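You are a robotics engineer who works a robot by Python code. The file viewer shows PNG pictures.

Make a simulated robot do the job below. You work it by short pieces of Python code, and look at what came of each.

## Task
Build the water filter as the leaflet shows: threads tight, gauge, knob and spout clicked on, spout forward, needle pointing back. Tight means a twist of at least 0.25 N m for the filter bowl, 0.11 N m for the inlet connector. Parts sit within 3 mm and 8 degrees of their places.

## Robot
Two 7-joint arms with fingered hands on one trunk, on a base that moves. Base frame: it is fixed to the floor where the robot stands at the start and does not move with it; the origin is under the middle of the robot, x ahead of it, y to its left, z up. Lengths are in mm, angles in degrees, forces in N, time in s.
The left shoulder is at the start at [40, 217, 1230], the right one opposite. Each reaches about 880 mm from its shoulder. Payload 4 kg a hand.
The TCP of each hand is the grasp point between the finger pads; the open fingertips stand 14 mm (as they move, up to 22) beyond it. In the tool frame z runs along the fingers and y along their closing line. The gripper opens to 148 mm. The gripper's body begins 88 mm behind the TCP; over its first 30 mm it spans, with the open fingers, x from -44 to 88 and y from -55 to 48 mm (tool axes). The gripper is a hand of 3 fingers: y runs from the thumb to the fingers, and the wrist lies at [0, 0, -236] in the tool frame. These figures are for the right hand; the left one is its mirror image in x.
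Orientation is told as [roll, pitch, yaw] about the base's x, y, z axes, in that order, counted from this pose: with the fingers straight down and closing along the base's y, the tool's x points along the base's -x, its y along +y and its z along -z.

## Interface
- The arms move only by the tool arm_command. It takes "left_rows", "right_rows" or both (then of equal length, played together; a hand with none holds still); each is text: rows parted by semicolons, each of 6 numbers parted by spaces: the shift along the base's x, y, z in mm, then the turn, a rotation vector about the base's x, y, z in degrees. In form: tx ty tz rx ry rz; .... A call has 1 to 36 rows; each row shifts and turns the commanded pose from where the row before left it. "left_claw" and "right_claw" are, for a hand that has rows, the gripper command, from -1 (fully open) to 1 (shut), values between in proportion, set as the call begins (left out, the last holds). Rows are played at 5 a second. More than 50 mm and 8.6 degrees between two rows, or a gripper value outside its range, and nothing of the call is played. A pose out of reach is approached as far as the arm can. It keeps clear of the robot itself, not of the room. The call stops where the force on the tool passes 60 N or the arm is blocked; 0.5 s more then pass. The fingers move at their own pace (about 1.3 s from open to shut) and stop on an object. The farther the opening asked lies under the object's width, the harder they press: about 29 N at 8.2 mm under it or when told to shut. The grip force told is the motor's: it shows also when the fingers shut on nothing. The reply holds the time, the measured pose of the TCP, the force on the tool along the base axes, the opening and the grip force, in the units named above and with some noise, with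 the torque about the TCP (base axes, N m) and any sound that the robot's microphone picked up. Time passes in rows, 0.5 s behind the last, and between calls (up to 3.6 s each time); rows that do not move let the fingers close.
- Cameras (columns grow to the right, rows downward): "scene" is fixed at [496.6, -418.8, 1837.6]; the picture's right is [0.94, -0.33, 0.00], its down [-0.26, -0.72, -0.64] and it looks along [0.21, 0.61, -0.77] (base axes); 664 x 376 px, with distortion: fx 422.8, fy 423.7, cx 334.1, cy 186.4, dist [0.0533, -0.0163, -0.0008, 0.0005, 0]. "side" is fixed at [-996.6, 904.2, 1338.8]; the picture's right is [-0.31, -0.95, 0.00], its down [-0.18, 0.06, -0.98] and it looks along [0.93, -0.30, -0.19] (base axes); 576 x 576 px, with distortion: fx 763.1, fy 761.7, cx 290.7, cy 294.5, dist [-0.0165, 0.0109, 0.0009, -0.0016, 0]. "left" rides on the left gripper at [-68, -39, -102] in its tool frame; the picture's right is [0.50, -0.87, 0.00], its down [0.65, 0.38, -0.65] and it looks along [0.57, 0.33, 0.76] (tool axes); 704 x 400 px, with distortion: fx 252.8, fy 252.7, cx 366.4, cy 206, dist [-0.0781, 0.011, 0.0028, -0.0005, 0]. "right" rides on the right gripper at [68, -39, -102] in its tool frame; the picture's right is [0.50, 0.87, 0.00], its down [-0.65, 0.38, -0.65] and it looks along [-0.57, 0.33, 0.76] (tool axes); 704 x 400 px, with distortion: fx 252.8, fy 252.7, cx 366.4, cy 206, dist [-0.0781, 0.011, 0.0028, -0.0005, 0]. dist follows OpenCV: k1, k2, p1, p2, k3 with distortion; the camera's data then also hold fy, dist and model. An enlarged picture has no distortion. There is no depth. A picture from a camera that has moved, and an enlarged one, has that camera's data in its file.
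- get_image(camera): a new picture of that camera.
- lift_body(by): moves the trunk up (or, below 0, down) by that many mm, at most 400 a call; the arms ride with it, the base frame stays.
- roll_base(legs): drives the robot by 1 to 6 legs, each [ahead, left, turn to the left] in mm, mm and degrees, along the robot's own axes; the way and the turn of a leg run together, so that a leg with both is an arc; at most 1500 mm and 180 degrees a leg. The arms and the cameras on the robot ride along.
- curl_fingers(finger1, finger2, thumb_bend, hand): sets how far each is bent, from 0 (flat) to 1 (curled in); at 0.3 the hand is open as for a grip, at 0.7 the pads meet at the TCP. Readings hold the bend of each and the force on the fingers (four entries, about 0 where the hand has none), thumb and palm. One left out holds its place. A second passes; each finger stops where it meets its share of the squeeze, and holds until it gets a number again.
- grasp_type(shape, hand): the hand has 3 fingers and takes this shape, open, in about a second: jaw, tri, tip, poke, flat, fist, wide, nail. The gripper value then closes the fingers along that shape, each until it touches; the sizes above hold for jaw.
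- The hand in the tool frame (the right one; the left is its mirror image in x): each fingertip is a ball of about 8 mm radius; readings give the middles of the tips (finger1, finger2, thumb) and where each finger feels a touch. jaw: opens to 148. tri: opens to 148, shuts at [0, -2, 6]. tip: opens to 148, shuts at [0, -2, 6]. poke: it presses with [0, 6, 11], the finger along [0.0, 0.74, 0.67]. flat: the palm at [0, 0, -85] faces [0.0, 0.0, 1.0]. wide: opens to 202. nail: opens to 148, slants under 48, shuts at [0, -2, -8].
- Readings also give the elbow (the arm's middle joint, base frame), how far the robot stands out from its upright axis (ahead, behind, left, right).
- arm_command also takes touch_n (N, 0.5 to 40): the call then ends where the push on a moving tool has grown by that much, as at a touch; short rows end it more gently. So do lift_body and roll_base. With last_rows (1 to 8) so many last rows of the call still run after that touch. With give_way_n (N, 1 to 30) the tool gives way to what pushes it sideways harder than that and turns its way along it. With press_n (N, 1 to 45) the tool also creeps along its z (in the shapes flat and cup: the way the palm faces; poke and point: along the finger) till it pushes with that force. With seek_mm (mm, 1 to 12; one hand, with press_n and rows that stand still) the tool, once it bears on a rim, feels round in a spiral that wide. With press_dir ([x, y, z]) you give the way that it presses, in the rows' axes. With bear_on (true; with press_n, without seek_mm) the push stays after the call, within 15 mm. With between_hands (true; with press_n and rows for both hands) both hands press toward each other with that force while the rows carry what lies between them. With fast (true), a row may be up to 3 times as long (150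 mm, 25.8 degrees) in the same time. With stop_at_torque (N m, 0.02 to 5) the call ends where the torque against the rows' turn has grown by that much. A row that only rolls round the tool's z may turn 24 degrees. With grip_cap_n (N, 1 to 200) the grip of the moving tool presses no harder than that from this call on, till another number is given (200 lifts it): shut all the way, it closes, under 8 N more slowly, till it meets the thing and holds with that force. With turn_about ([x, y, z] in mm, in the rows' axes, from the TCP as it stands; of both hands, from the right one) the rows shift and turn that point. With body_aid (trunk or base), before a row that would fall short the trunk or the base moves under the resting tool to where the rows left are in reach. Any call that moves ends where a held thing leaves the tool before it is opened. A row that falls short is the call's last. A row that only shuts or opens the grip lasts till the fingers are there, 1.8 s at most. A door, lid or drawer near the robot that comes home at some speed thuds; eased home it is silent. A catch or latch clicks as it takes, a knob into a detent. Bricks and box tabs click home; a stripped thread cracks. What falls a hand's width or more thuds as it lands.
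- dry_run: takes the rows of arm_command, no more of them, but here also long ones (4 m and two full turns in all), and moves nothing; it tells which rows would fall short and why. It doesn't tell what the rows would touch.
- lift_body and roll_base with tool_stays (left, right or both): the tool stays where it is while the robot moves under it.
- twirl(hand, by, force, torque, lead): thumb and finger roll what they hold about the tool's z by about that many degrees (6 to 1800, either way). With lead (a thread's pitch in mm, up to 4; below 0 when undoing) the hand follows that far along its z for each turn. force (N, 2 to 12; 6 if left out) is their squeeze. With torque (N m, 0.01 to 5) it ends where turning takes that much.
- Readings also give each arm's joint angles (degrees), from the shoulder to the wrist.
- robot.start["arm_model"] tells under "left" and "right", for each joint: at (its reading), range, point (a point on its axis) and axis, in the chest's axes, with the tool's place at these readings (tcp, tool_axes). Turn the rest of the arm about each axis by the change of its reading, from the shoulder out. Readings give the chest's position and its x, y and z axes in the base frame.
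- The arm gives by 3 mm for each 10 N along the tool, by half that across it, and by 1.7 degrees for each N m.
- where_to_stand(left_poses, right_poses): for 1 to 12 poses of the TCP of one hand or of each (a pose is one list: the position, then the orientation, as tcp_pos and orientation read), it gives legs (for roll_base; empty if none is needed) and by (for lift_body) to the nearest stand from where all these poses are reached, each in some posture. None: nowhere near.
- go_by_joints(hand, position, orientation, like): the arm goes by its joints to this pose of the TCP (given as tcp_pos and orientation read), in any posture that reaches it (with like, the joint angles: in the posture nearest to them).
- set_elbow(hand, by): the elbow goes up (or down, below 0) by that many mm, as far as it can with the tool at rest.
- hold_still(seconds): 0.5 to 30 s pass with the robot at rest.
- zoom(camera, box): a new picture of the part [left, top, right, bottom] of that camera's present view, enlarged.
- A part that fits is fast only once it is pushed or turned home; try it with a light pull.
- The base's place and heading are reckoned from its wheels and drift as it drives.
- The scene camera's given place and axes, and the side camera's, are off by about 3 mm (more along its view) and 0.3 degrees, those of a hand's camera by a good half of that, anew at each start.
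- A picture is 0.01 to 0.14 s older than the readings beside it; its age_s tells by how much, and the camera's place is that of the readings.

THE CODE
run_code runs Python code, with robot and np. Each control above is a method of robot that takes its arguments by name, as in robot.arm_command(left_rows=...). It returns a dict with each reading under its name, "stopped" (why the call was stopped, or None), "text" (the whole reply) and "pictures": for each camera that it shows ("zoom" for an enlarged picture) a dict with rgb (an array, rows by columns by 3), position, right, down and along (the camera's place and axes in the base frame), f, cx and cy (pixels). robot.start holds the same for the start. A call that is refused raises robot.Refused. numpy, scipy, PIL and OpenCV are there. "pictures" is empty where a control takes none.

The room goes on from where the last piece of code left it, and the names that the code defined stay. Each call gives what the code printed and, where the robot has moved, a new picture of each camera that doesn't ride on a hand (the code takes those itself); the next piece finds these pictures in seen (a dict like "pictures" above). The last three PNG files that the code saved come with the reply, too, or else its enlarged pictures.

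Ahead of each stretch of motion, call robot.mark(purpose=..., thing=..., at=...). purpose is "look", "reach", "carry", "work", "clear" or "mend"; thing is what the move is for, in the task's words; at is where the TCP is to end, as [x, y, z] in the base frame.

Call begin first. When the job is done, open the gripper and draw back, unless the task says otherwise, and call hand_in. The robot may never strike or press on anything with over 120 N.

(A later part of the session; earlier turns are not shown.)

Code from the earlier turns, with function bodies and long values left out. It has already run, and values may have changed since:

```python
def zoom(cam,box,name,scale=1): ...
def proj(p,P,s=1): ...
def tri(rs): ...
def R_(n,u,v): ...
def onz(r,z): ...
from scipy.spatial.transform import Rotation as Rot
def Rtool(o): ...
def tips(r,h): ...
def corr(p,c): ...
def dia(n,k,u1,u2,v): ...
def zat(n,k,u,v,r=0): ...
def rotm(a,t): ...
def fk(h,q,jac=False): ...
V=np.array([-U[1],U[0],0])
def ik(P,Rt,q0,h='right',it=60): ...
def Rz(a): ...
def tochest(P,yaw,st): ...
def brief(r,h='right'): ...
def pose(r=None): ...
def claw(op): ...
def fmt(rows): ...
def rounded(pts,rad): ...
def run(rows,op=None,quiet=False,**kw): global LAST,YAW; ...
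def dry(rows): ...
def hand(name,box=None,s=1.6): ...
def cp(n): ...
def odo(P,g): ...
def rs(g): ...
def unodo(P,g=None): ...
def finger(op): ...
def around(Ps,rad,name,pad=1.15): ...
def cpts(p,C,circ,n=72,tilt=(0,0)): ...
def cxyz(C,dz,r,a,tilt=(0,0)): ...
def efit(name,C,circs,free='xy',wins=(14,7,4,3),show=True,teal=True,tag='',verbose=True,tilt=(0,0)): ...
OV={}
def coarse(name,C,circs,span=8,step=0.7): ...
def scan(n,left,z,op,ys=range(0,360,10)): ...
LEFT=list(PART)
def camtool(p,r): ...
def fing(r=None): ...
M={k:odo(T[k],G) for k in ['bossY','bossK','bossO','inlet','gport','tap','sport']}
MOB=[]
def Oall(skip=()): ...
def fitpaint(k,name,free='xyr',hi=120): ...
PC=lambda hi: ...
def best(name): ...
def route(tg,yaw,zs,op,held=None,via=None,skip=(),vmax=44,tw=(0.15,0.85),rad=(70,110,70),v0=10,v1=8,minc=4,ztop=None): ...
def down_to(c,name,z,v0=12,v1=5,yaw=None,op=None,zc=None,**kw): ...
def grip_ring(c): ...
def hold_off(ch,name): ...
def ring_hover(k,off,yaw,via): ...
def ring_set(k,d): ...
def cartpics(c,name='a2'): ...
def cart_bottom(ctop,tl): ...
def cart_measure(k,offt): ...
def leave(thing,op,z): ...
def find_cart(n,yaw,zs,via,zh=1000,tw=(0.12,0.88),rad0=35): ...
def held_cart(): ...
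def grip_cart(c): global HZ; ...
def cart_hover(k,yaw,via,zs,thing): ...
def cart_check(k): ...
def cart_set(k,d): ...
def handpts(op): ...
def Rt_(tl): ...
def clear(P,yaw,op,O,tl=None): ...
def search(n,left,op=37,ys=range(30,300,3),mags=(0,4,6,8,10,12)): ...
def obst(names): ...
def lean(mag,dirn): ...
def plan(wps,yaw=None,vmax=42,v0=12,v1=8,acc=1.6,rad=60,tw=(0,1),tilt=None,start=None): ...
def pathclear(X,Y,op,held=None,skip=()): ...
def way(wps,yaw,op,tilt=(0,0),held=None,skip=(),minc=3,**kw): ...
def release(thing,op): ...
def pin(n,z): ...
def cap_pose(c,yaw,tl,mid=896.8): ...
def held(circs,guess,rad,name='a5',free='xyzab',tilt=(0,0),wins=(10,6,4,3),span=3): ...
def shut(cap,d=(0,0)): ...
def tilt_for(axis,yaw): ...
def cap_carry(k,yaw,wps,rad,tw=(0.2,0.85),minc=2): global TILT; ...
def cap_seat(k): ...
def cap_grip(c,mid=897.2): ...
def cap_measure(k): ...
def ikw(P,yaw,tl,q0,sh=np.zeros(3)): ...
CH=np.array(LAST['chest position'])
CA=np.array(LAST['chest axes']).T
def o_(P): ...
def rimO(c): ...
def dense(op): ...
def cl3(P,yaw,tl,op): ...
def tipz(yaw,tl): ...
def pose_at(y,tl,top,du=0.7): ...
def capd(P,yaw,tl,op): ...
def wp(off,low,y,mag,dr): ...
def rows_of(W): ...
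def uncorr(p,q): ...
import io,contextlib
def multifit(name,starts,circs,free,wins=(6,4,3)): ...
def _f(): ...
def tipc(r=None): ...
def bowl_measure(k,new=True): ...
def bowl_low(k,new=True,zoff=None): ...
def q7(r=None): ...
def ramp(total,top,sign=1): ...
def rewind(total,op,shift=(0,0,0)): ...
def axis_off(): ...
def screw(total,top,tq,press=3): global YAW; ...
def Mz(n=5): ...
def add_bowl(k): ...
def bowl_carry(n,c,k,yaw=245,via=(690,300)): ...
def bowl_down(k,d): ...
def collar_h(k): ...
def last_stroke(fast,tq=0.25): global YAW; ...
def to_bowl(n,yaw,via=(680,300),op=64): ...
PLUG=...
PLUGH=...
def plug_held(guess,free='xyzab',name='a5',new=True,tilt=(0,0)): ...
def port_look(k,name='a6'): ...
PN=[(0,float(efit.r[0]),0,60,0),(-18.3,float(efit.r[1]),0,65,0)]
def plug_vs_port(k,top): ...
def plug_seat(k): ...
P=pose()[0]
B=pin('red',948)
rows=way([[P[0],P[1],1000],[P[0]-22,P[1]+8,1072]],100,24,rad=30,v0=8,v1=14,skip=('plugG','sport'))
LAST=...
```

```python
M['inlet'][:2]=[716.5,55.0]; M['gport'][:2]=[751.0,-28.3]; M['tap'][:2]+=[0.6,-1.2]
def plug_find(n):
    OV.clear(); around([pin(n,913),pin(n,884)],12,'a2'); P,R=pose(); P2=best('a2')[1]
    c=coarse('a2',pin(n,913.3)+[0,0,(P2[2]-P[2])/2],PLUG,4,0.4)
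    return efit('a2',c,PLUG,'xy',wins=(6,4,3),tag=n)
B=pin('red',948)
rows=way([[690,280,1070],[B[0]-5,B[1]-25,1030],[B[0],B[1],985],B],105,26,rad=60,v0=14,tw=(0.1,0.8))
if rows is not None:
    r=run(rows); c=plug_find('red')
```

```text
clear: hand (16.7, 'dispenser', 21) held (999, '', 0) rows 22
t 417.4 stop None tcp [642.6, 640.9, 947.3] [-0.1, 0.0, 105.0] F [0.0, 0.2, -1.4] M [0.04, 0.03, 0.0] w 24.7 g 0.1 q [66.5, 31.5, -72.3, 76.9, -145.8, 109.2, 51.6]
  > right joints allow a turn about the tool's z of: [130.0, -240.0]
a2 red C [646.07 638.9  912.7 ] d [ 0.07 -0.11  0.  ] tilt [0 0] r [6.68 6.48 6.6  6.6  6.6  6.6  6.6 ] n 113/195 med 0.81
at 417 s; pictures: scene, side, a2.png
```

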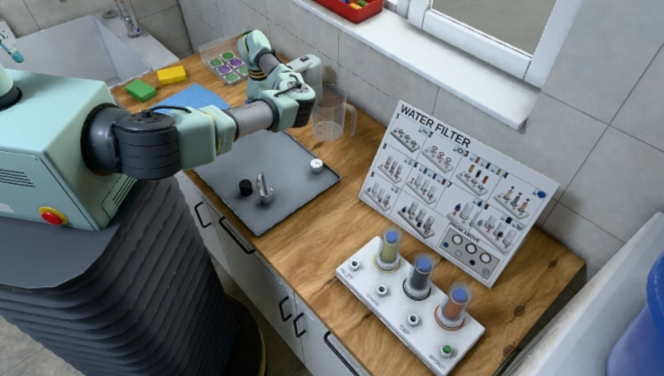

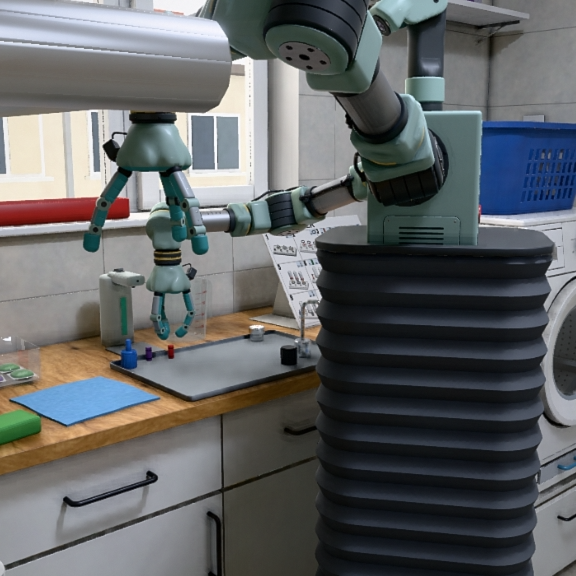

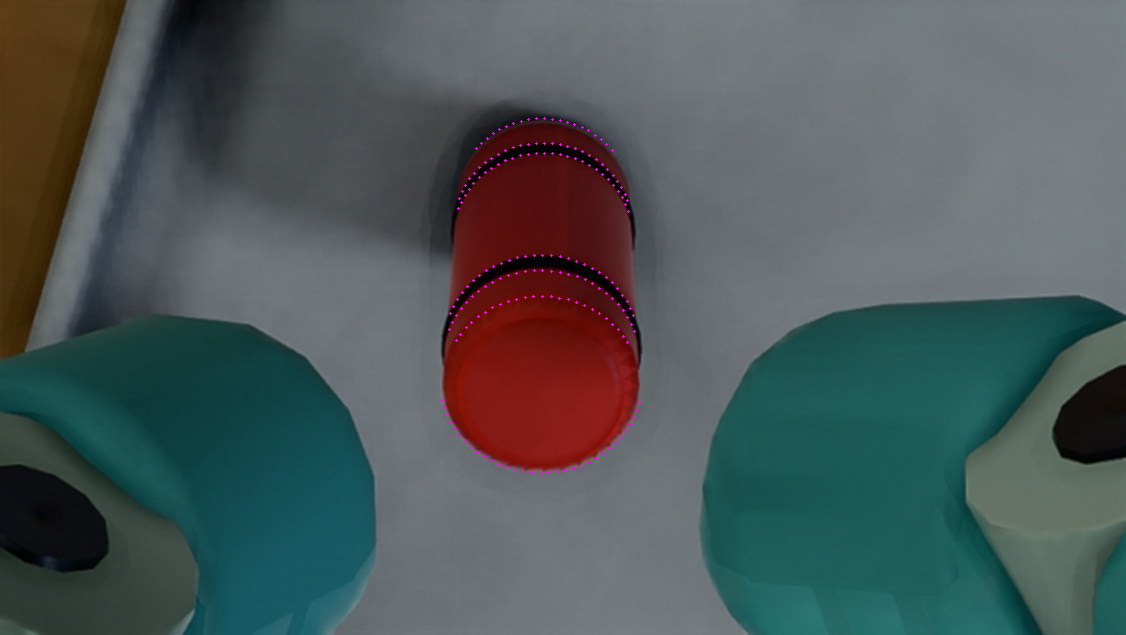

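```python
OV.clear(); c=efit('a2',c,PLUG,'xyz',wins=(6,4,3),tag='red'); print(best('a2'))
r=down_to(c,'a2',c[2]+1.0,v0=6,v1=4); r=shut(7); print(tipc())
b=plug_held(np.array([0,-0.5,-0.5]))
```

```text
a2 red C [645.49 639.52 910.82] d [-0.58  0.63 -1.88] tilt [0 0] r [6.68 6.48 6.6  6.6  6.6  6.6  6.6 ] n 154/195 med 0.47
(array([643.35639494, 640.97092943, 947.16639254]), array([644.11278988, 641.04185886, 947.03278507]))
t 418.9 stop None tcp [643.3, 639.4, 913.4] [0.0, 0.1, 105.0] F [0.4, 0.0, -0.2] M [0.02, 0.0, -0.02] w 24.7 g 0.1 q [64.7, 30.8, -74.9, 74.0, -143.5, 103.2, 53.2]
  > right joints allow a turn about the tool's z of: [130.0, -240.0]
t 420.1 stop None tcp [643.4, 639.1, 912.9] [0.0, 0.1, 105.0] F [-0.3, -0.3, 0.1] M [-0.01, -0.03, 0.01] w 12.2 g 7.2 q [64.7, 30.9, -74.9, 74.0, -143.5, 103.1, 53.2]
  > right_mean force: [0.19, 0.07, 0.17]
  > right_touch: [[6.6, 2.1, 5.4], [-5.1, 3.2, 4.9], [0.0, -6.6, 4.9]]
  > right joints allow a turn about the tool's z of: [130.0, -240.0]
   tips [[10.1, 5.4, 4.8], [-10.9, 6.1, 5.2], [-0.3, -13.2, 5.2]] ff [6.1, 5.8, 0.0, 0.0, 5.9, 0.0]
(array([ 0.61880718, -0.81421534]), np.float64(12.389886990131872))
a5 plug C [644.83 639.35 914.  ] d [ 0.76 -0.8   1.42] tilt [ 1.2 -0.6] r [6.68 6.48 6.6  6.6  6.6  6.6  6.6 ] n 117/137 med 0.26
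   in hand top [-0.23 -0.19  0.92] bottom [  0.35  -0.64 -28.67] axis [-0.02   0.015  1.   ]
at 420 s; pictures: scene, side, a2.png, a5.png
```

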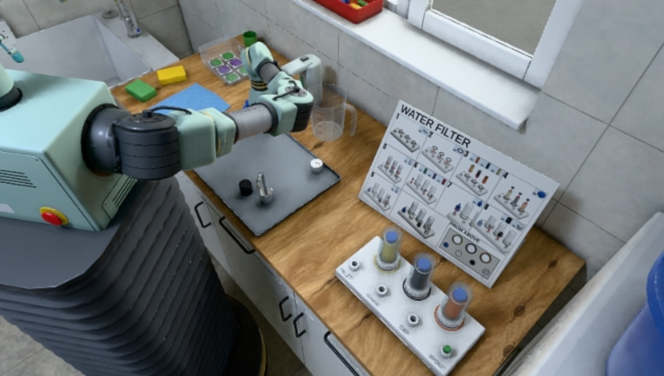

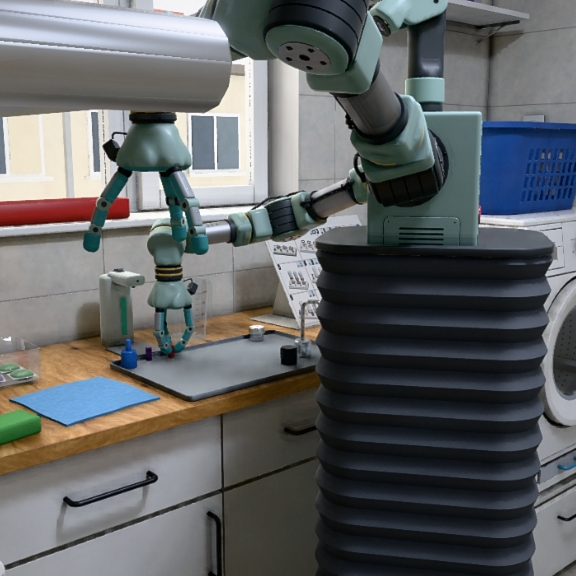

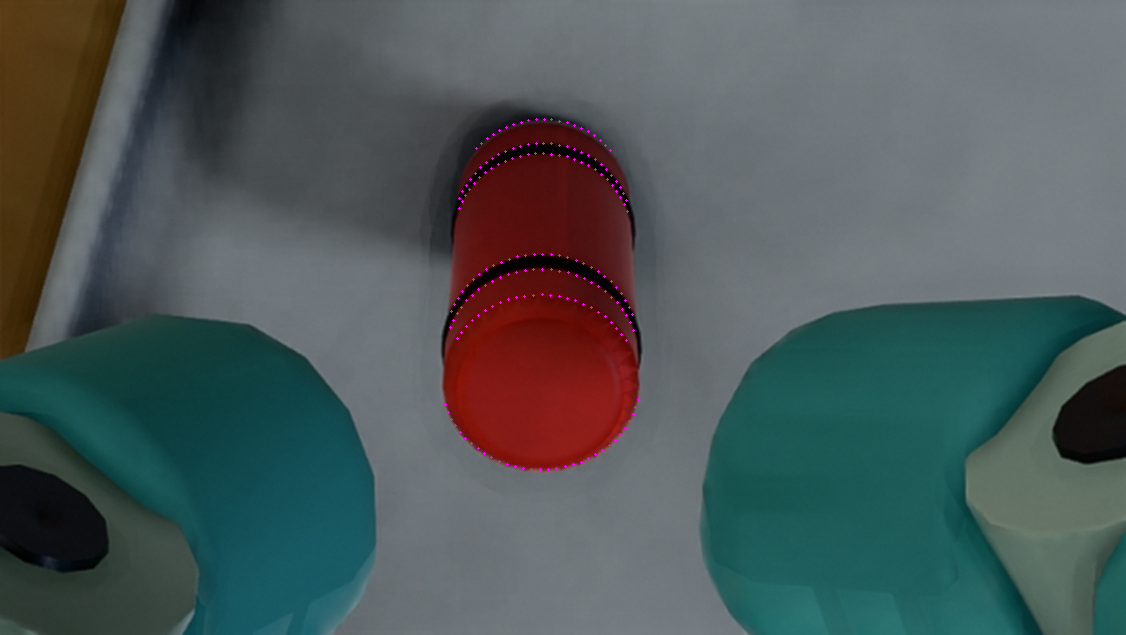

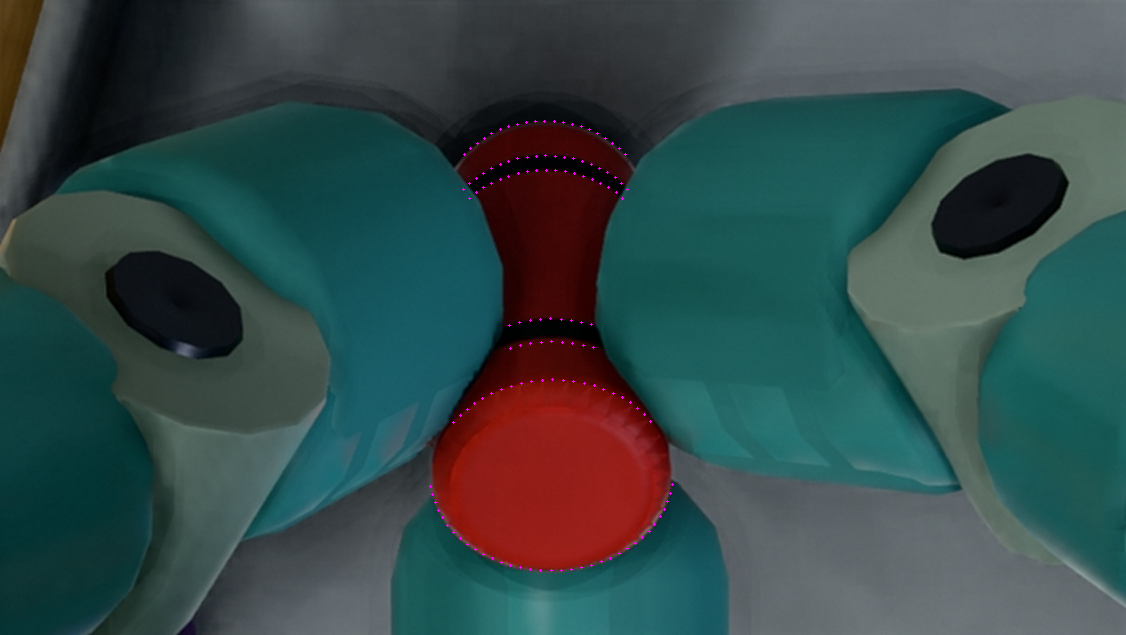

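```python
def plug_carry(n,k,yaw,wps,gap=8):
    P=pose()[0]; o=Rz(yaw)@held.bot; E=np.r_[M[k][:2]-o[:2],930.3+gap-o[2]]
    rows=way([[P[0],P[1],985]]+wps(E)+[E],yaw,12,held=(7,29),skip=(n,),rad=45,v1=6,tw=(0.15,0.75))
    if rows is None: return False
    robot.mark(purpose='carry',thing=n+' plug',at=[float(E[0]),float(E[1]),945.0])
    r=run(rows); LEFT.remove(n); return True
def plug_vs_port(k,top,circs=None):
    P,R=pose(); OV.clear(); around([P+R.apply(top),np.r_[M[k][:2],912]],13,'a5'); P2=best('a5')[1]; zt=(P[2]+P2[2])/2; circs=circs or PN
    tl=np.degrees(Rot.align_vectors([R.apply(held.axis)],[[0,0,1]])[0].as_rotvec()[:2])
    ch=efit('a5',coarse('a5',P2+R.apply(top),PLUGH[:2],2,0.25),PLUGH,'xyab',wins=(8,5,3),tag='plug',teal=False,tilt=tl); b=cxyz(ch,-29.6,0,np.zeros(1),efit.tilt)[0]
    Cp=np.r_[b[:2],930.3+P2[2]-zt]; cq=efit('a5',coarse('a5',Cp,circs,3,0.25),circs,'xy',wins=(6,4,3),tag=k)
    print('port - plug bottom',(cq-b).round(2)); return cq-b
if plug_carry('red','inlet',45,lambda E:[[670,400,1015],[E[0]-3,E[1]+10,1025]]):
    d=plug_vs_port('inlet',held.off,PN[:1])
```

```text
clear: hand (18.9, 'purple', 0) held (7.0, 'inlet', 20) rows 21
t 425.5 stop None tcp [717.3, 56.7, 966.8] [-0.2, 0.1, 45.2] F [0.1, 0.0, 0.0] M [0.0, 0.02, -0.01] w 12.1 g 7.5 q [49.9, 119.7, -98.9, 119.9, -108.1, 49.1, 92.2]
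  > right_touch: [[5.5, 1.7, 5.0], [-6.2, 2.9, 4.9], [-2.1, -7.0, 4.8]]
  > right joints allow a turn about the tool's z of: [130.0, -270.0]
a5 plug C [716.32  54.96 969.17] d [-0.03 -0.2   0.  ] tilt [ 1.1 -0.5] r [6.68 6.48 6.6  6.6  6.6  6.6  6.6 ] n 90/137 med 0.59
a5 inlet C [714.84  54.83 931.02] d [0.04 0.03 0.  ] tilt [0 0] r [7.57] n 24/25 med 0.31
port - plug bottom [-1.71 -0.72 -8.55]
at 425 s; pictures: scene, side, a5.png
```

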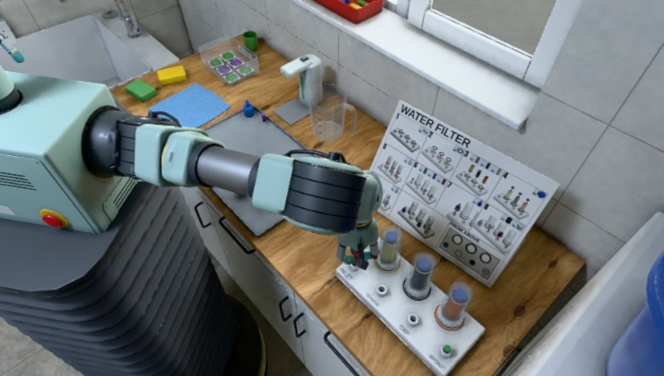

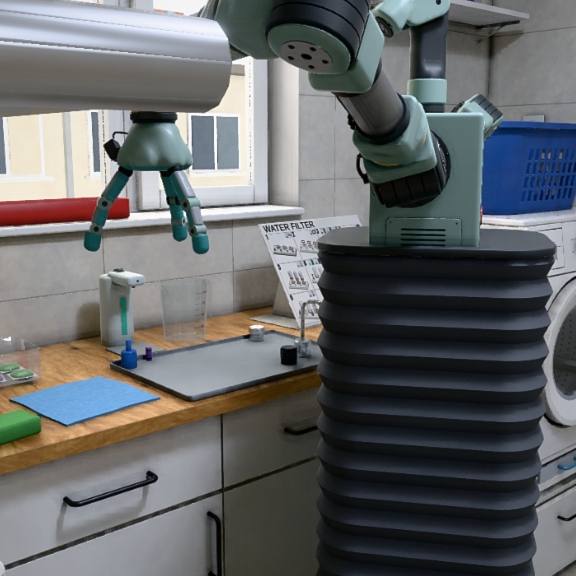

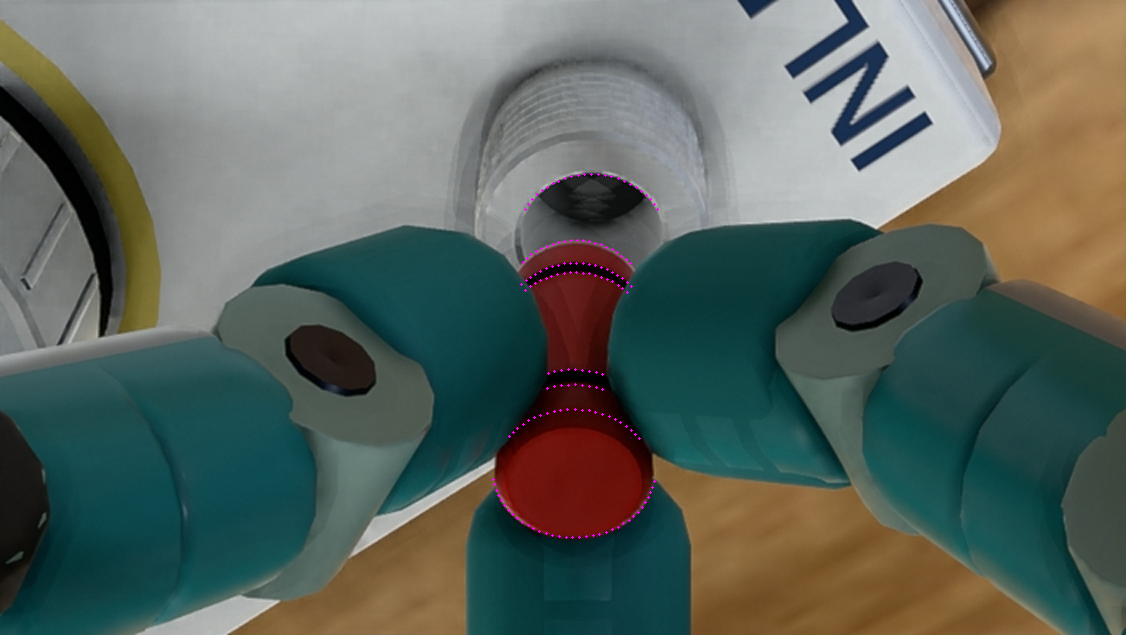

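```python
def plug_in(n,k,d):
    tot=-d[2]+13.5; s=np.array([2,2,3,3,3,3,3,2.]); s*=tot/s.sum(); z0=pose()[0][2]
    r=run([[d[0]*.7,d[1]*.7,-s[0],0,0,0],[d[0]*.3,d[1]*.3,-s[1],0,0,0]]+[[0,0,-x,0,0,0] for x in s[2:]],touch_n=4)
    if z0-pose()[0][2]>tot-4:
        release(n+' plug',24); M[k][:2]=(best('a5')[0][:2]+d[:2]+pose()[1].apply(held.bot)[:2]*0)*0+M[k][:2]; return plug_seat(k)
def plug_seat(k):
    OV.clear(); Cp=np.r_[M[k][:2],930.3]; around([Cp+[0,0,14],Cp-[0,0,18]],14,'a5'); P,R=pose(); P2=best('a5')[1]
    bt=[(-18.3,11.52 if k!='inlet' else 11.8,0,65,0)]
    cq=efit('a5',coarse('a5',Cp+[0,0,(P2[2]-P[2])/2],bt,3,0.3),bt,'xy',wins=(6,4,3),tag=k)
    with contextlib.redirect_stdout(io.StringIO()): ch,_=multifit('a5',[(cq+[0,0,h],(0,0)) for h in range(4,17,2)],PLUGH[:4],'z')
    ch=efit('a5',ch,PLUGH[:4],'xyz',wins=(4,3),tag='plug top',teal=False); print('plug top over port',(ch-cq).round(1)); return ch-cq
plug_in('red','inlet',d)
```

```text
t 427.5 stop None tcp [714.2, 55.6, 945.7] [-0.2, 0.1, 45.2] F [0.5, 0.3, 0.5] M [0.0, -0.01, -0.02] w 11.2 g 7.2 q [50.6, 117.1, -102.7, 118.8, -110.8, 45.9, 96.1]
  > right_touch: [[5.3, 2.1, 5.2], [-6.4, 2.3, 5.0], [-1.5, -6.7, 5.4]]
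  > right joints allow a turn about the tool's z of: [130.0, -360.0]
  > right_mean force: [0.41, 0.14, 0.05]
  > right joints allow a turn about the tool's z of: [130.0, -360.0]
a5 inlet C [716.6   54.6  931.07] d [ 0.1 -0.1  0. ] tilt [0 0] r [11.8] n 27/27 med 0.23
a5 plug top C [716.68  54.71 941.81] d [ 0.08  0.11 -0.17] tilt [0 0] r [6.68 6.48 6.6  6.6 ] n 55/76 med 0.50
plug top over port [ 0.1  0.1 10.7]
at 429 s; pictures: scene, side, a5.png
```

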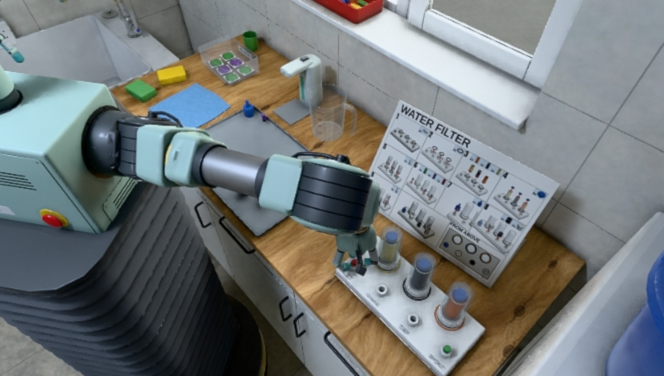

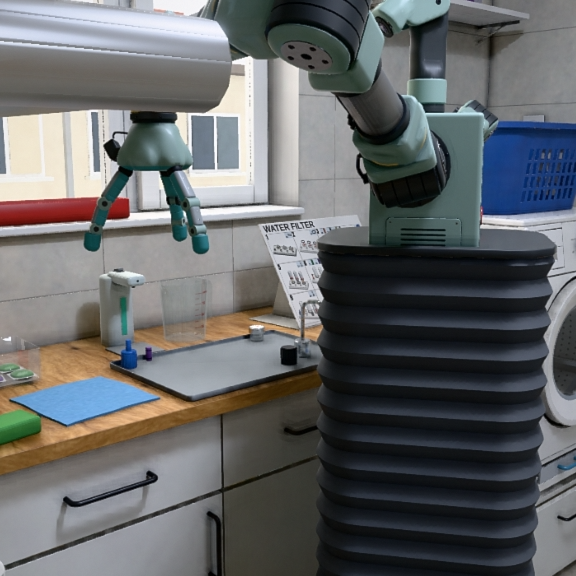

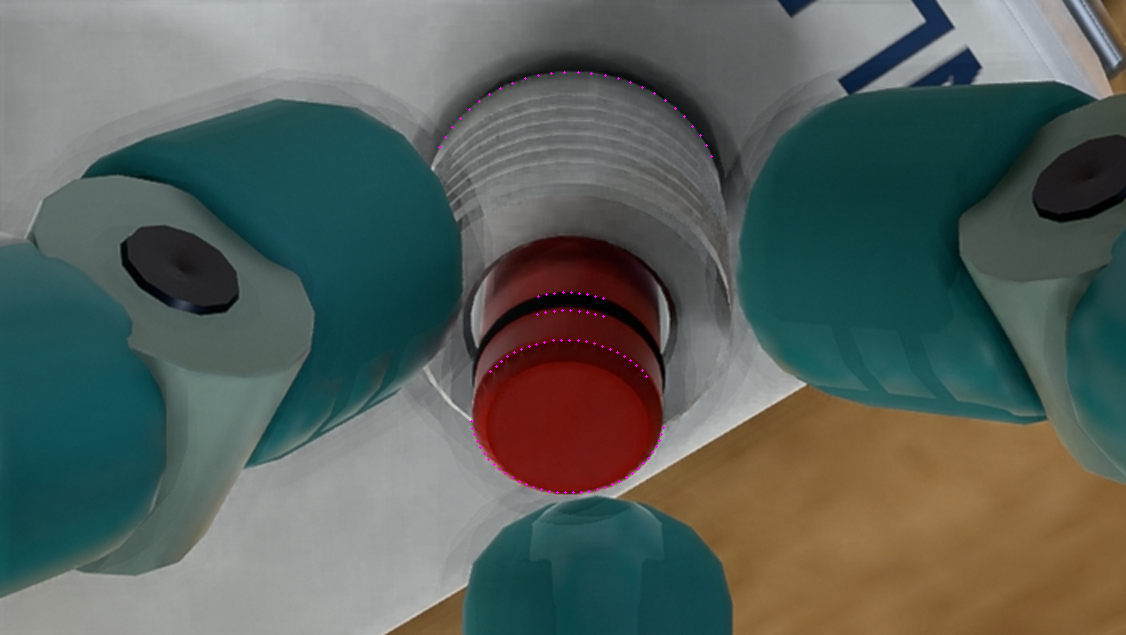

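```python
MOB.append((*M['inlet'][:2],6.8,941.5,'plugR'))
P=pose()[0]; B=pin('purple',948)+[1.3,0,0]
rows=way([[P[0],P[1],1000],[670,400,1020],[B[0]-8,B[1]-20,1005],[B[0],B[1],975],B],52,24,rad=40,v0=8,skip=('plugR','inlet'))
if rows is not None:
    robot.mark(purpose='reach',thing='purple plug',at=[float(B[0]),float(B[1]),914.0])
    r=run(rows); c=plug_find('purple'); OV.clear(); c=efit('a2',c,PLUG,'xyz',wins=(6,4,3),tag='purple'); print(best('a2')); hand('a1')
```

```text
clear: hand (15.1, 'dispenser', 21) held (999, '', 0) rows 22
t 433.7 stop None tcp [641.6, 689.6, 947.0] [0.1, -0.1, 51.9] F [-0.1, 0.3, 0.0] M [0.0, 0.01, 0.05] w 24.1 g 0.1 q [70.5, 23.5, -75.2, 62.1, -142.2, 105.4, 101.2]
  > right joints allow a turn about the tool's z of: [80.0, -280.0]
a2 purple C [642.72 688.02 912.83] d [-0.13 -0.12  0.  ] tilt [0 0] r [6.68 6.48 6.6  6.6  6.6  6.6  6.6 ] n 131/195 med 0.50
a2 purple C [642.8  688.42 912.  ] d [ 0.08  0.4  -0.83] tilt [0 0] r [6.68 6.48 6.6  6.6  6.6  6.6  6.6 ] n 142/195 med 0.54
(array([642.19541319, 689.49961101, 946.99309343]), array([642.79082638, 689.39922202, 946.98618686]))
at 434 s; pictures: scene, side, a2.png, a1.png
```

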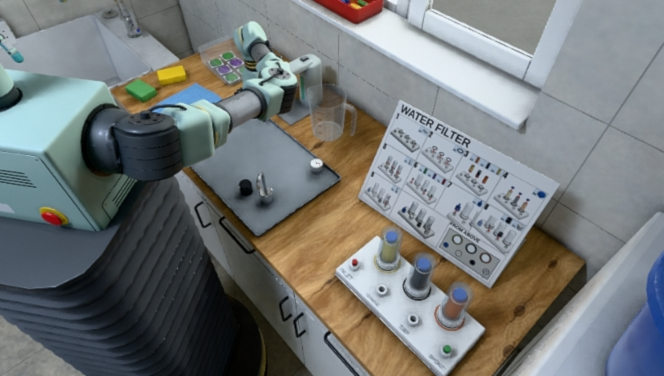

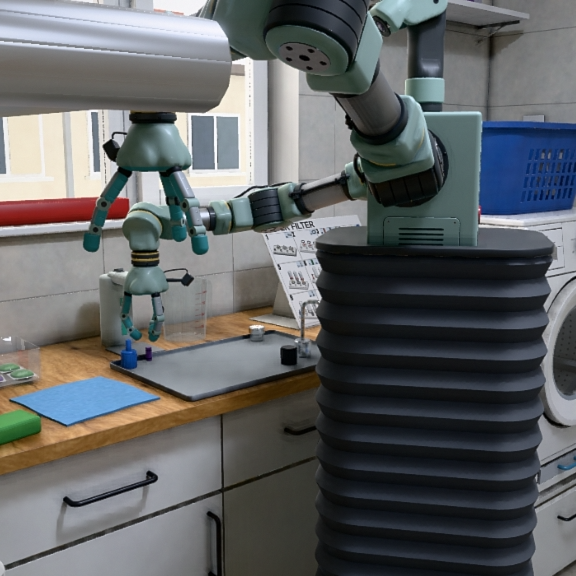

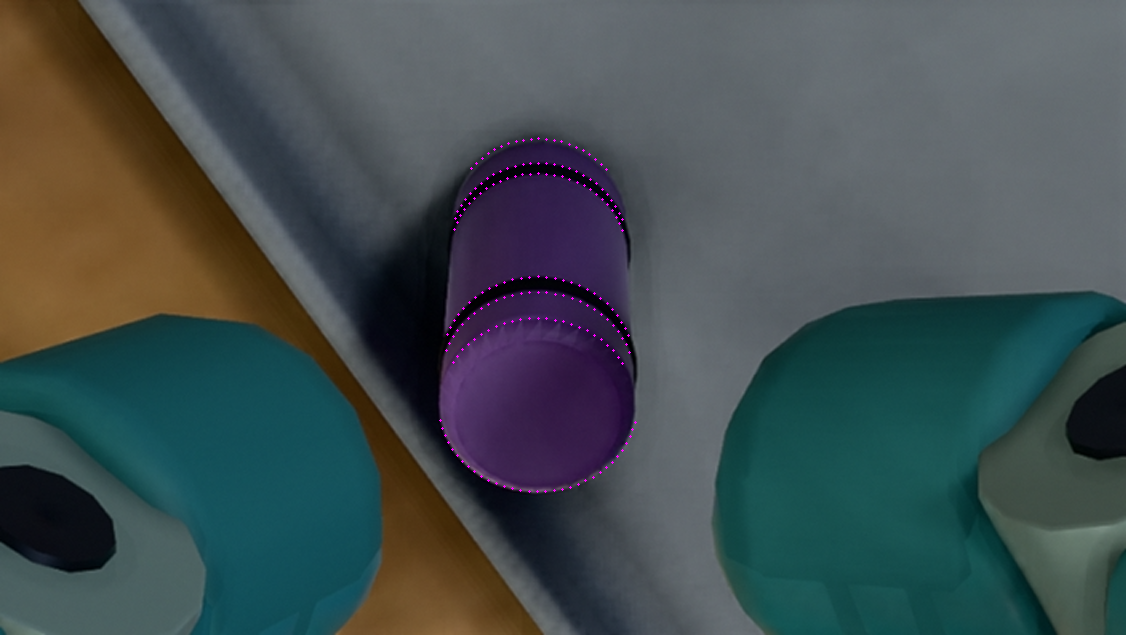

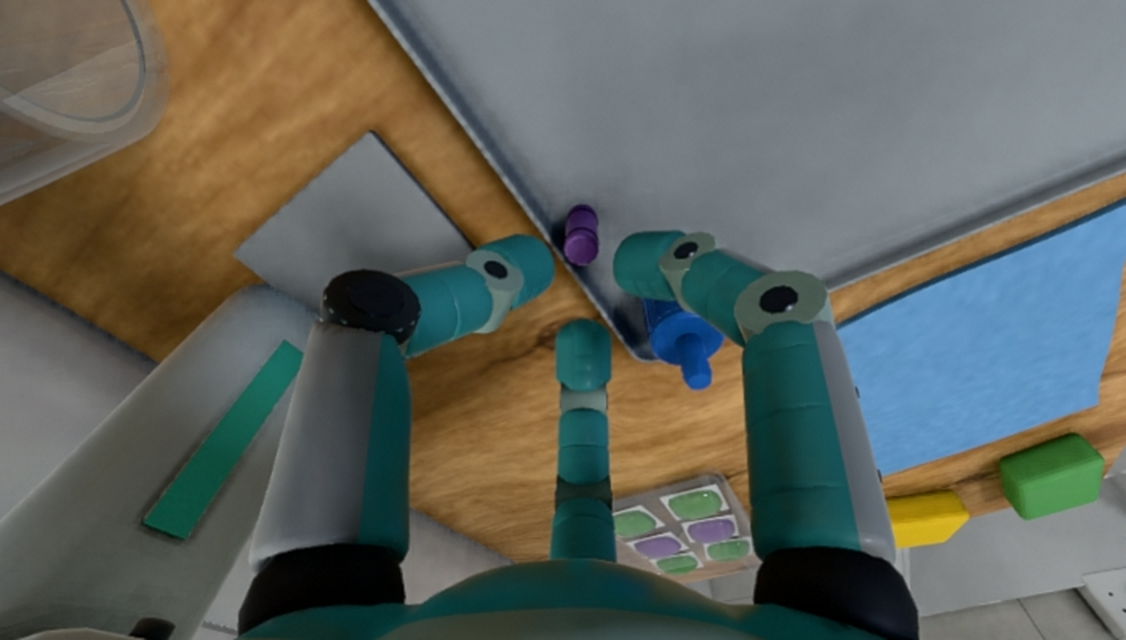

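```python
r=down_to(c,'a2',c[2]+1.2,v0=6,v1=4); r=shut(7); print(tipc())
b=plug_held(np.array([0,-0.5,0.]))
if np.hypot(*held.axis[:2])<0.05 and 9.5<r['right_gripper_width']<14:
    P=pose()[0]; o=Rz(52)@held.bot; E=np.r_[M['tap'][:2]-o[:2],930.3+8-o[2]]
    rows=way([[P[0],P[1],950],[P[0]-12,P[1]-70,1000],[660,300,1040],[700,20,1065],[E[0]-6,E[1]+2,1065],E],52,12,held=(7,29),skip=('purple',),rad=45,v1=6)
    if rows is not None:
        robot.mark(purpose='carry',thing='purple plug',at=[float(E[0]),float(E[1]),945.0])
        r=run(rows); LEFT.remove('purple'); d=plug_vs_port('tap',held.off)
```

```text
t 435.9 stop None tcp [642.6, 688.4, 913.7] [0.1, 0.0, 51.9] F [1.1, 0.3, -0.2] M [0.01, 0.0, -0.02] w 24.1 g 0.0 q [67.4, 22.1, -74.7, 58.6, -142.4, 101.3, 101.0]
  > right joints allow a turn about the tool's z of: [80.0, -280.0]
t 437.1 stop None tcp [642.1, 687.7, 913.8] [0.1, 0.0, 51.9] F [-0.9, -0.1, 0.3] M [0.01, 0.03, 0.0] w 10.9 g 6.9 q [67.3, 22.3, -74.7, 58.8, -142.4, 101.3, 101.1]
  > right_mean force: [0.01, 0.22, 0.34]
  > right_touch: [[6.2, 3.1, 4.4], [-5.8, 3.8, 5.5], [-1.1, -7.1, 5.0]]
  > right joints allow a turn about the tool's z of: [80.0, -280.0]
   tips [[11.1, 5.7, 5.2], [-11.1, 5.7, 5.8], [-0.1, -12.8, 5.1]] ff [6.2, 6.4, 0.0, 0.0, 5.8, 0.0]
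(array([ 0.        , -0.22027027]), np.float64(12.58012718826984))
a5 plug C [643.37 685.35 914.82] d [ 0.1  -1.25  1.15] tilt [2.3 2.1] r [6.68 6.48 6.6  6.6  6.6  6.6  6.6 ] n 110/137 med 0.49
   in hand top [-1.04 -0.8   1.15] bottom [ -0.78   0.72 -28.41] axis [-0.009 -0.051  0.999]
at 437 s; pictures: scene, side, a5.png
```

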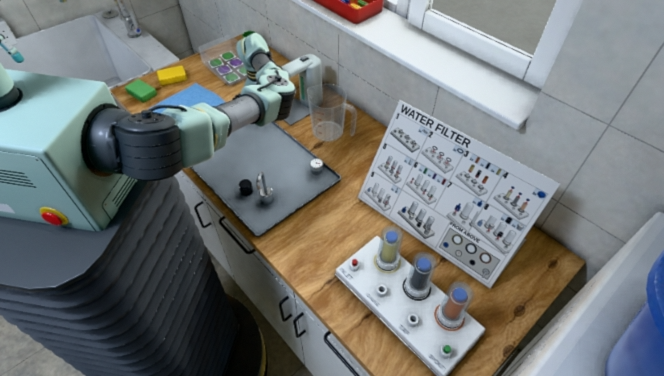

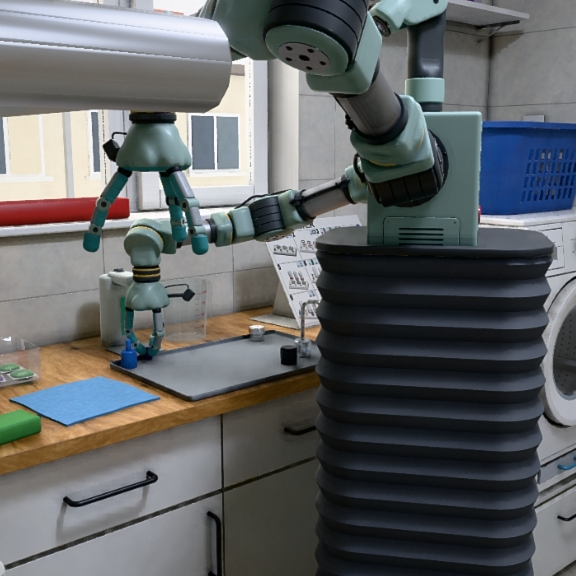

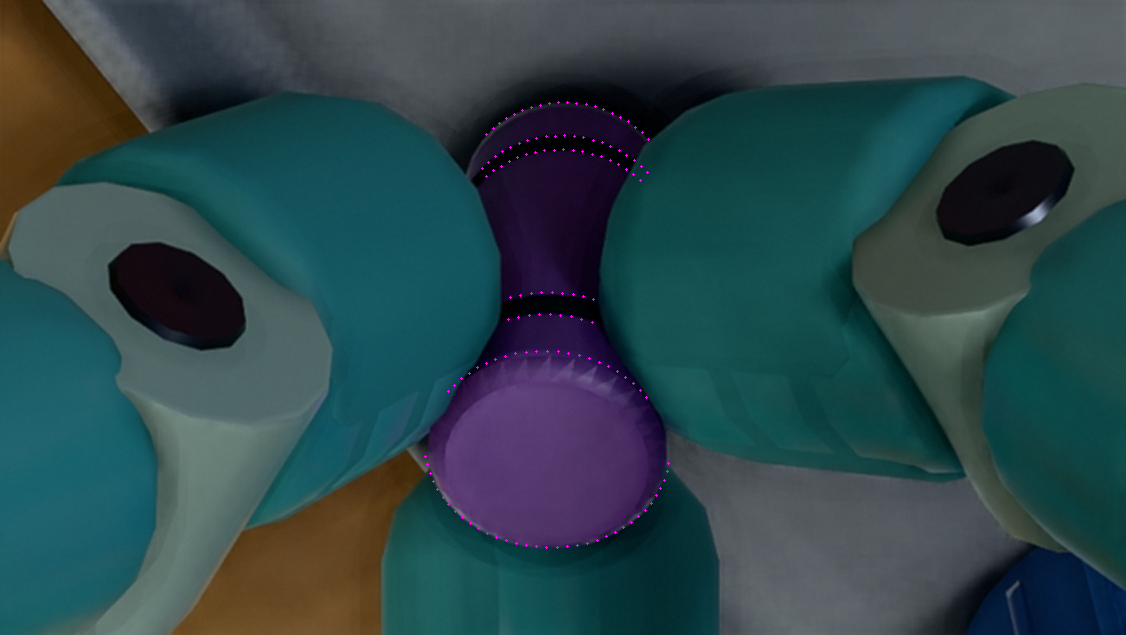

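```python
tl=tilt_for(held.axis,50); tl=np.array(tl)*0.85; print(tl)
P=pose()[0]; o=Rt_(tl)@Rz(50)@held.bot; E=np.r_[M['tap'][:2]-o[:2],930.3+8-o[2]]
rows=way([[P[0],P[1],950],[P[0]-12,P[1]-70,1000],[660,300,1040],[700,20,1065],[E[0]-6,E[1]+2,1065],E],50,12,tilt=tl,held=(7,29),skip=('purple',),rad=45,v1=6)
O=[o_ for o_ in Oall() if o_[4]!='tap']; print([clear(np.r_[E[:2],945],50,op,O,tl) for op in (12,22)])
if rows is not None:
    robot.mark(purpose='carry',thing='purple plug',at=[float(E[0]),float(E[1]),945.0])
    r=run(rows); TILT=tl; LEFT.remove('purple'); d=plug_vs_port('tap',held.off)
```

```text
[-1.92262972 -1.64384511]
clear: hand (11.8, 'bowlK', 27) held (6.7, 'tap', 27) rows 28
[(np.float64(11.776847483599685), 'bowlK'), (np.float64(9.417034032546614), 'bowlK')]
t 444.0 stop None tcp [789.1, -114.2, 966.7] [-2.8, 0.7, 50.1] F [-1.8, 0.8, -1.0] M [0.0, 0.01, 0.03] w 11.6 g 6.2 q [72.4, 124.9, -113.4, 86.7, -94.9, 61.3, 39.7]
  > right_touch: [[4.9, 2.9, 5.2], [-6.9, 3.4, 5.9], [-1.1, -7.2, 5.5]]
  > right joints allow a turn about the tool's z of: [160.0, -210.0]
a5 plug C [ 789.43 -116.24  967.82] d [0.05 0.2  0.  ] tilt [-2.2 -1.6] r [6.68 6.48 6.6  6.6  6.6  6.6  6.6 ] n 109/137 med 0.36
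a5 tap C [ 787.63 -116.54  930.26] d [ 0.13 -0.18  0.  ] tilt [0 0] r [ 7.57 11.52] n 38/52 med 0.48
port - plug bottom [-2.62  0.82 -7.99]
at 444 s; pictures: scene, side, a5.png
```

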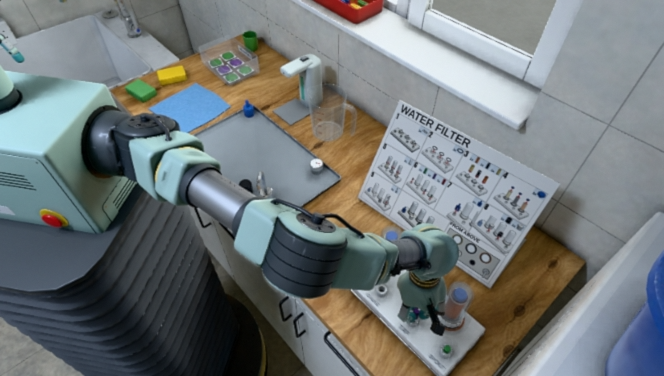

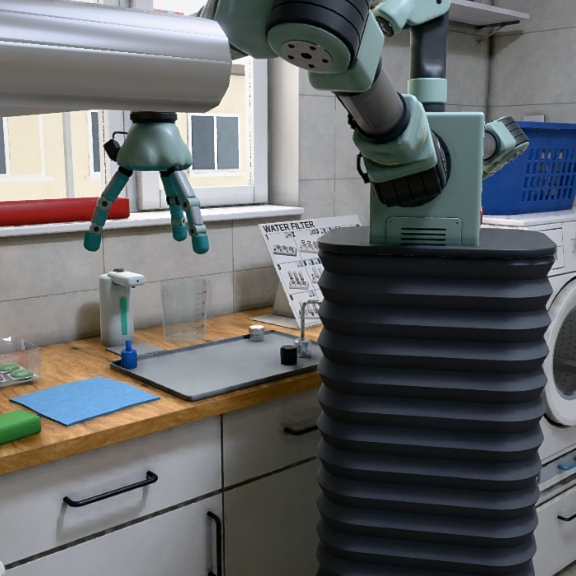

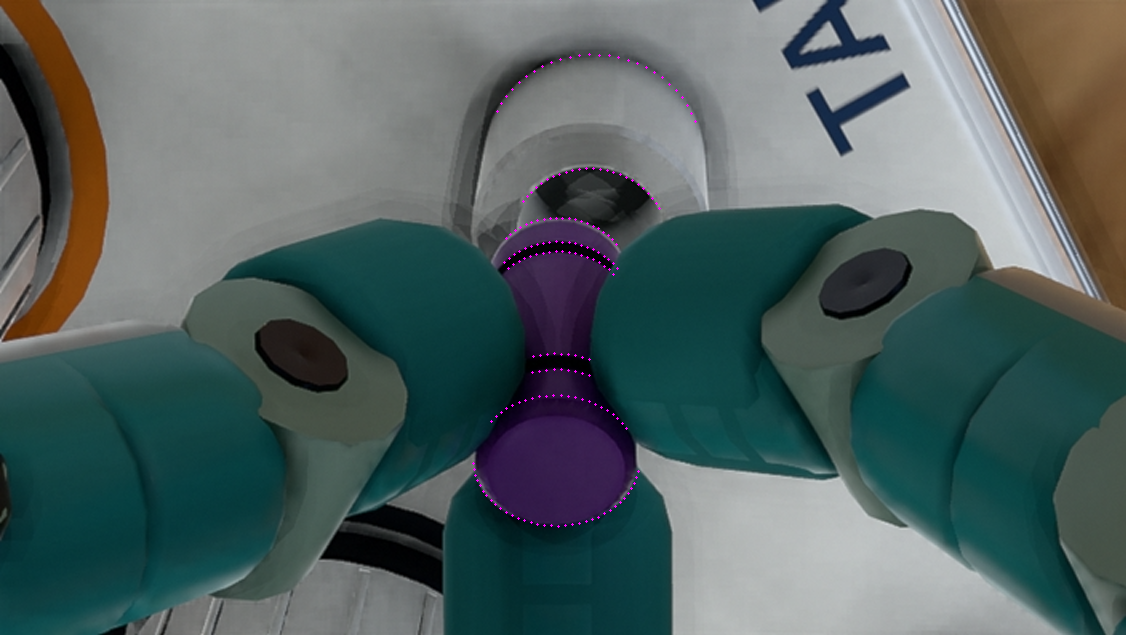

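```python
e=np.array([-1.83,-0.12]); z0=pose()[0][2]
rows=[[e[0]*.6,e[1]*.6,-1.5,1.2,1.0,0],[e[0]*.4,e[1]*.4,-2,0.85,0.65,0]]+[[0,0,-x,0,0,0] for x in (2,2.5,3,3,3,2.5,2)]
r=run(rows,touch_n=4); TILT=np.zeros(2)
if z0-pose()[0][2]>17.5:
    M['tap'][:2]=[787.5,-116.4]; release('purple plug',22); plug_seat('tap')
```

```text
t 446.3 stop None tcp [787.2, -114.5, 946.2] [0.2, 0.0, 50.0] F [-0.4, 0.9, -0.3] M [0.02, 0.0, -0.03] w 11.6 g 7.4 q [77.0, 123.5, -117.7, 82.3, -91.8, 62.6, 34.4]
  > right_touch: [[5.2, 3.1, 4.3], [-6.0, 3.3, 5.9], [-1.5, -6.6, 4.8]]
  > right joints allow a turn about the tool's z of: [140.0, -200.0]
  > right_mean force: [0.07, 0.21, -0.28]
  > right joints allow a turn about the tool's z of: [140.0, -200.0]
a5 tap C [ 787.39 -116.69  930.52] d [-0.11  0.01  0.  ] tilt [0 0] r [11.52] n 27/27 med 0.23
a5 plug top C [ 787.96 -116.4   941.17] d [ 0.57  0.28 -0.77] tilt [0 0] r [6.68 6.48 6.6  6.6 ] n 57/76 med 0.71
plug top over port [ 0.6  0.3 10.6]
at 448 s; pictures: scene, side, a5.png
```

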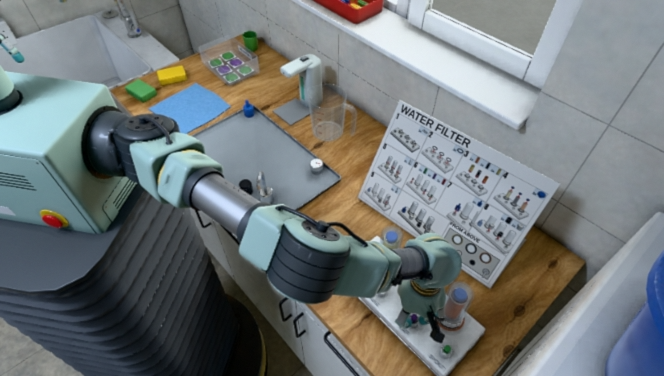

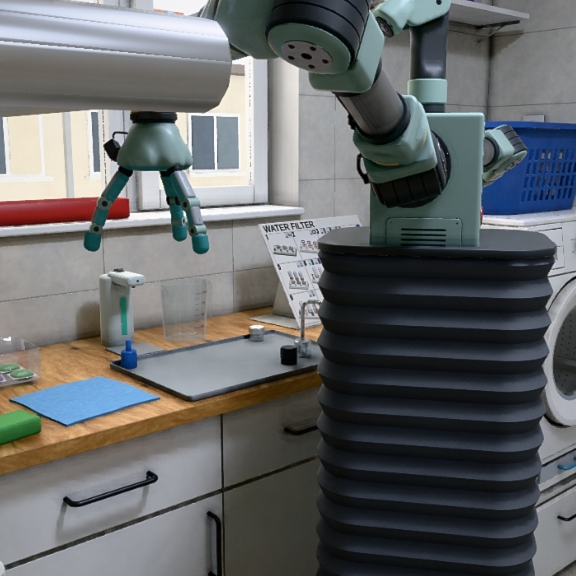

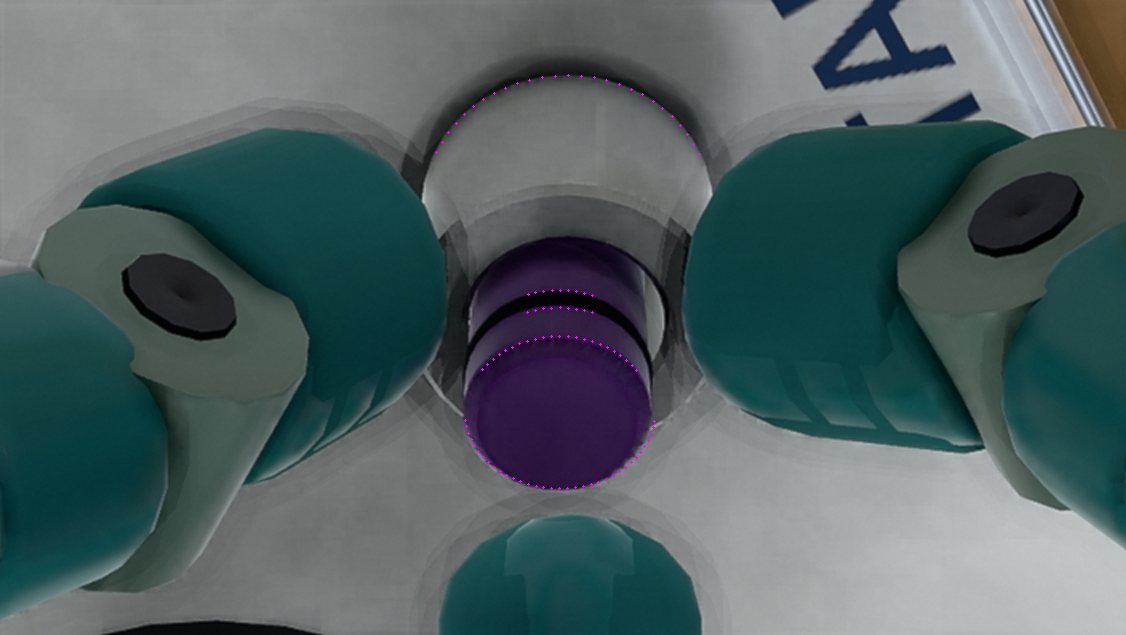

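```python
MOB.append((*M['tap'][:2],6.8,941.5,'plugP'))
for op in (8,11,14,17,20,34): print(op,[np.round(x,1).tolist() for x in finger(op)])
O=[o for o in Oall() if o[4] not in('inlet','plugR')]
for z in (972,982):
    for op in (9,13,17): 
        v=[clear(np.r_[M['inlet'][:2],z],y,op,O,(0,0)) for y in range(0,360,5)]; j=int(np.argmin([x[0] for x in v])); print(z,op,round(v[j][0],1),v[j][1],j*5)
zoom('side',[105,325,160,380],'b1',1.5); zoom('scene',[230,92,275,125],'b2',1.5)
```

```text
8 [[37.0, -87.0], [42.2, -38.5], [27.2, -8.8], [12.0, 6.0]]
11 [[37.0, -87.0], [43.4, -38.6], [28.7, -8.8], [13.5, 6.0]]
14 [[37.0, -87.0], [44.6, -38.8], [30.2, -8.8], [15.0, 6.0]]
17 [[37.0, -87.0], [45.8, -39.0], [31.6, -8.8], [16.5, 6.0]]
20 [[37.0, -87.0], [46.9, -39.2], [33.1, -8.9], [18.0, 6.0]]
34 [[37.0, -87.0], [51.6, -40.4], [39.6, -9.4], [25.0, 6.0]]
972 9 4.6 bowlY 80
972 13 3.0 bowlY 80
972 17 1.5 bowlY 80
982 9 4.6 bowlY 80
982 13 3.0 bowlY 80
982 17 1.5 bowlY 80
at 448 s; pictures: b1.png, b2.png
```

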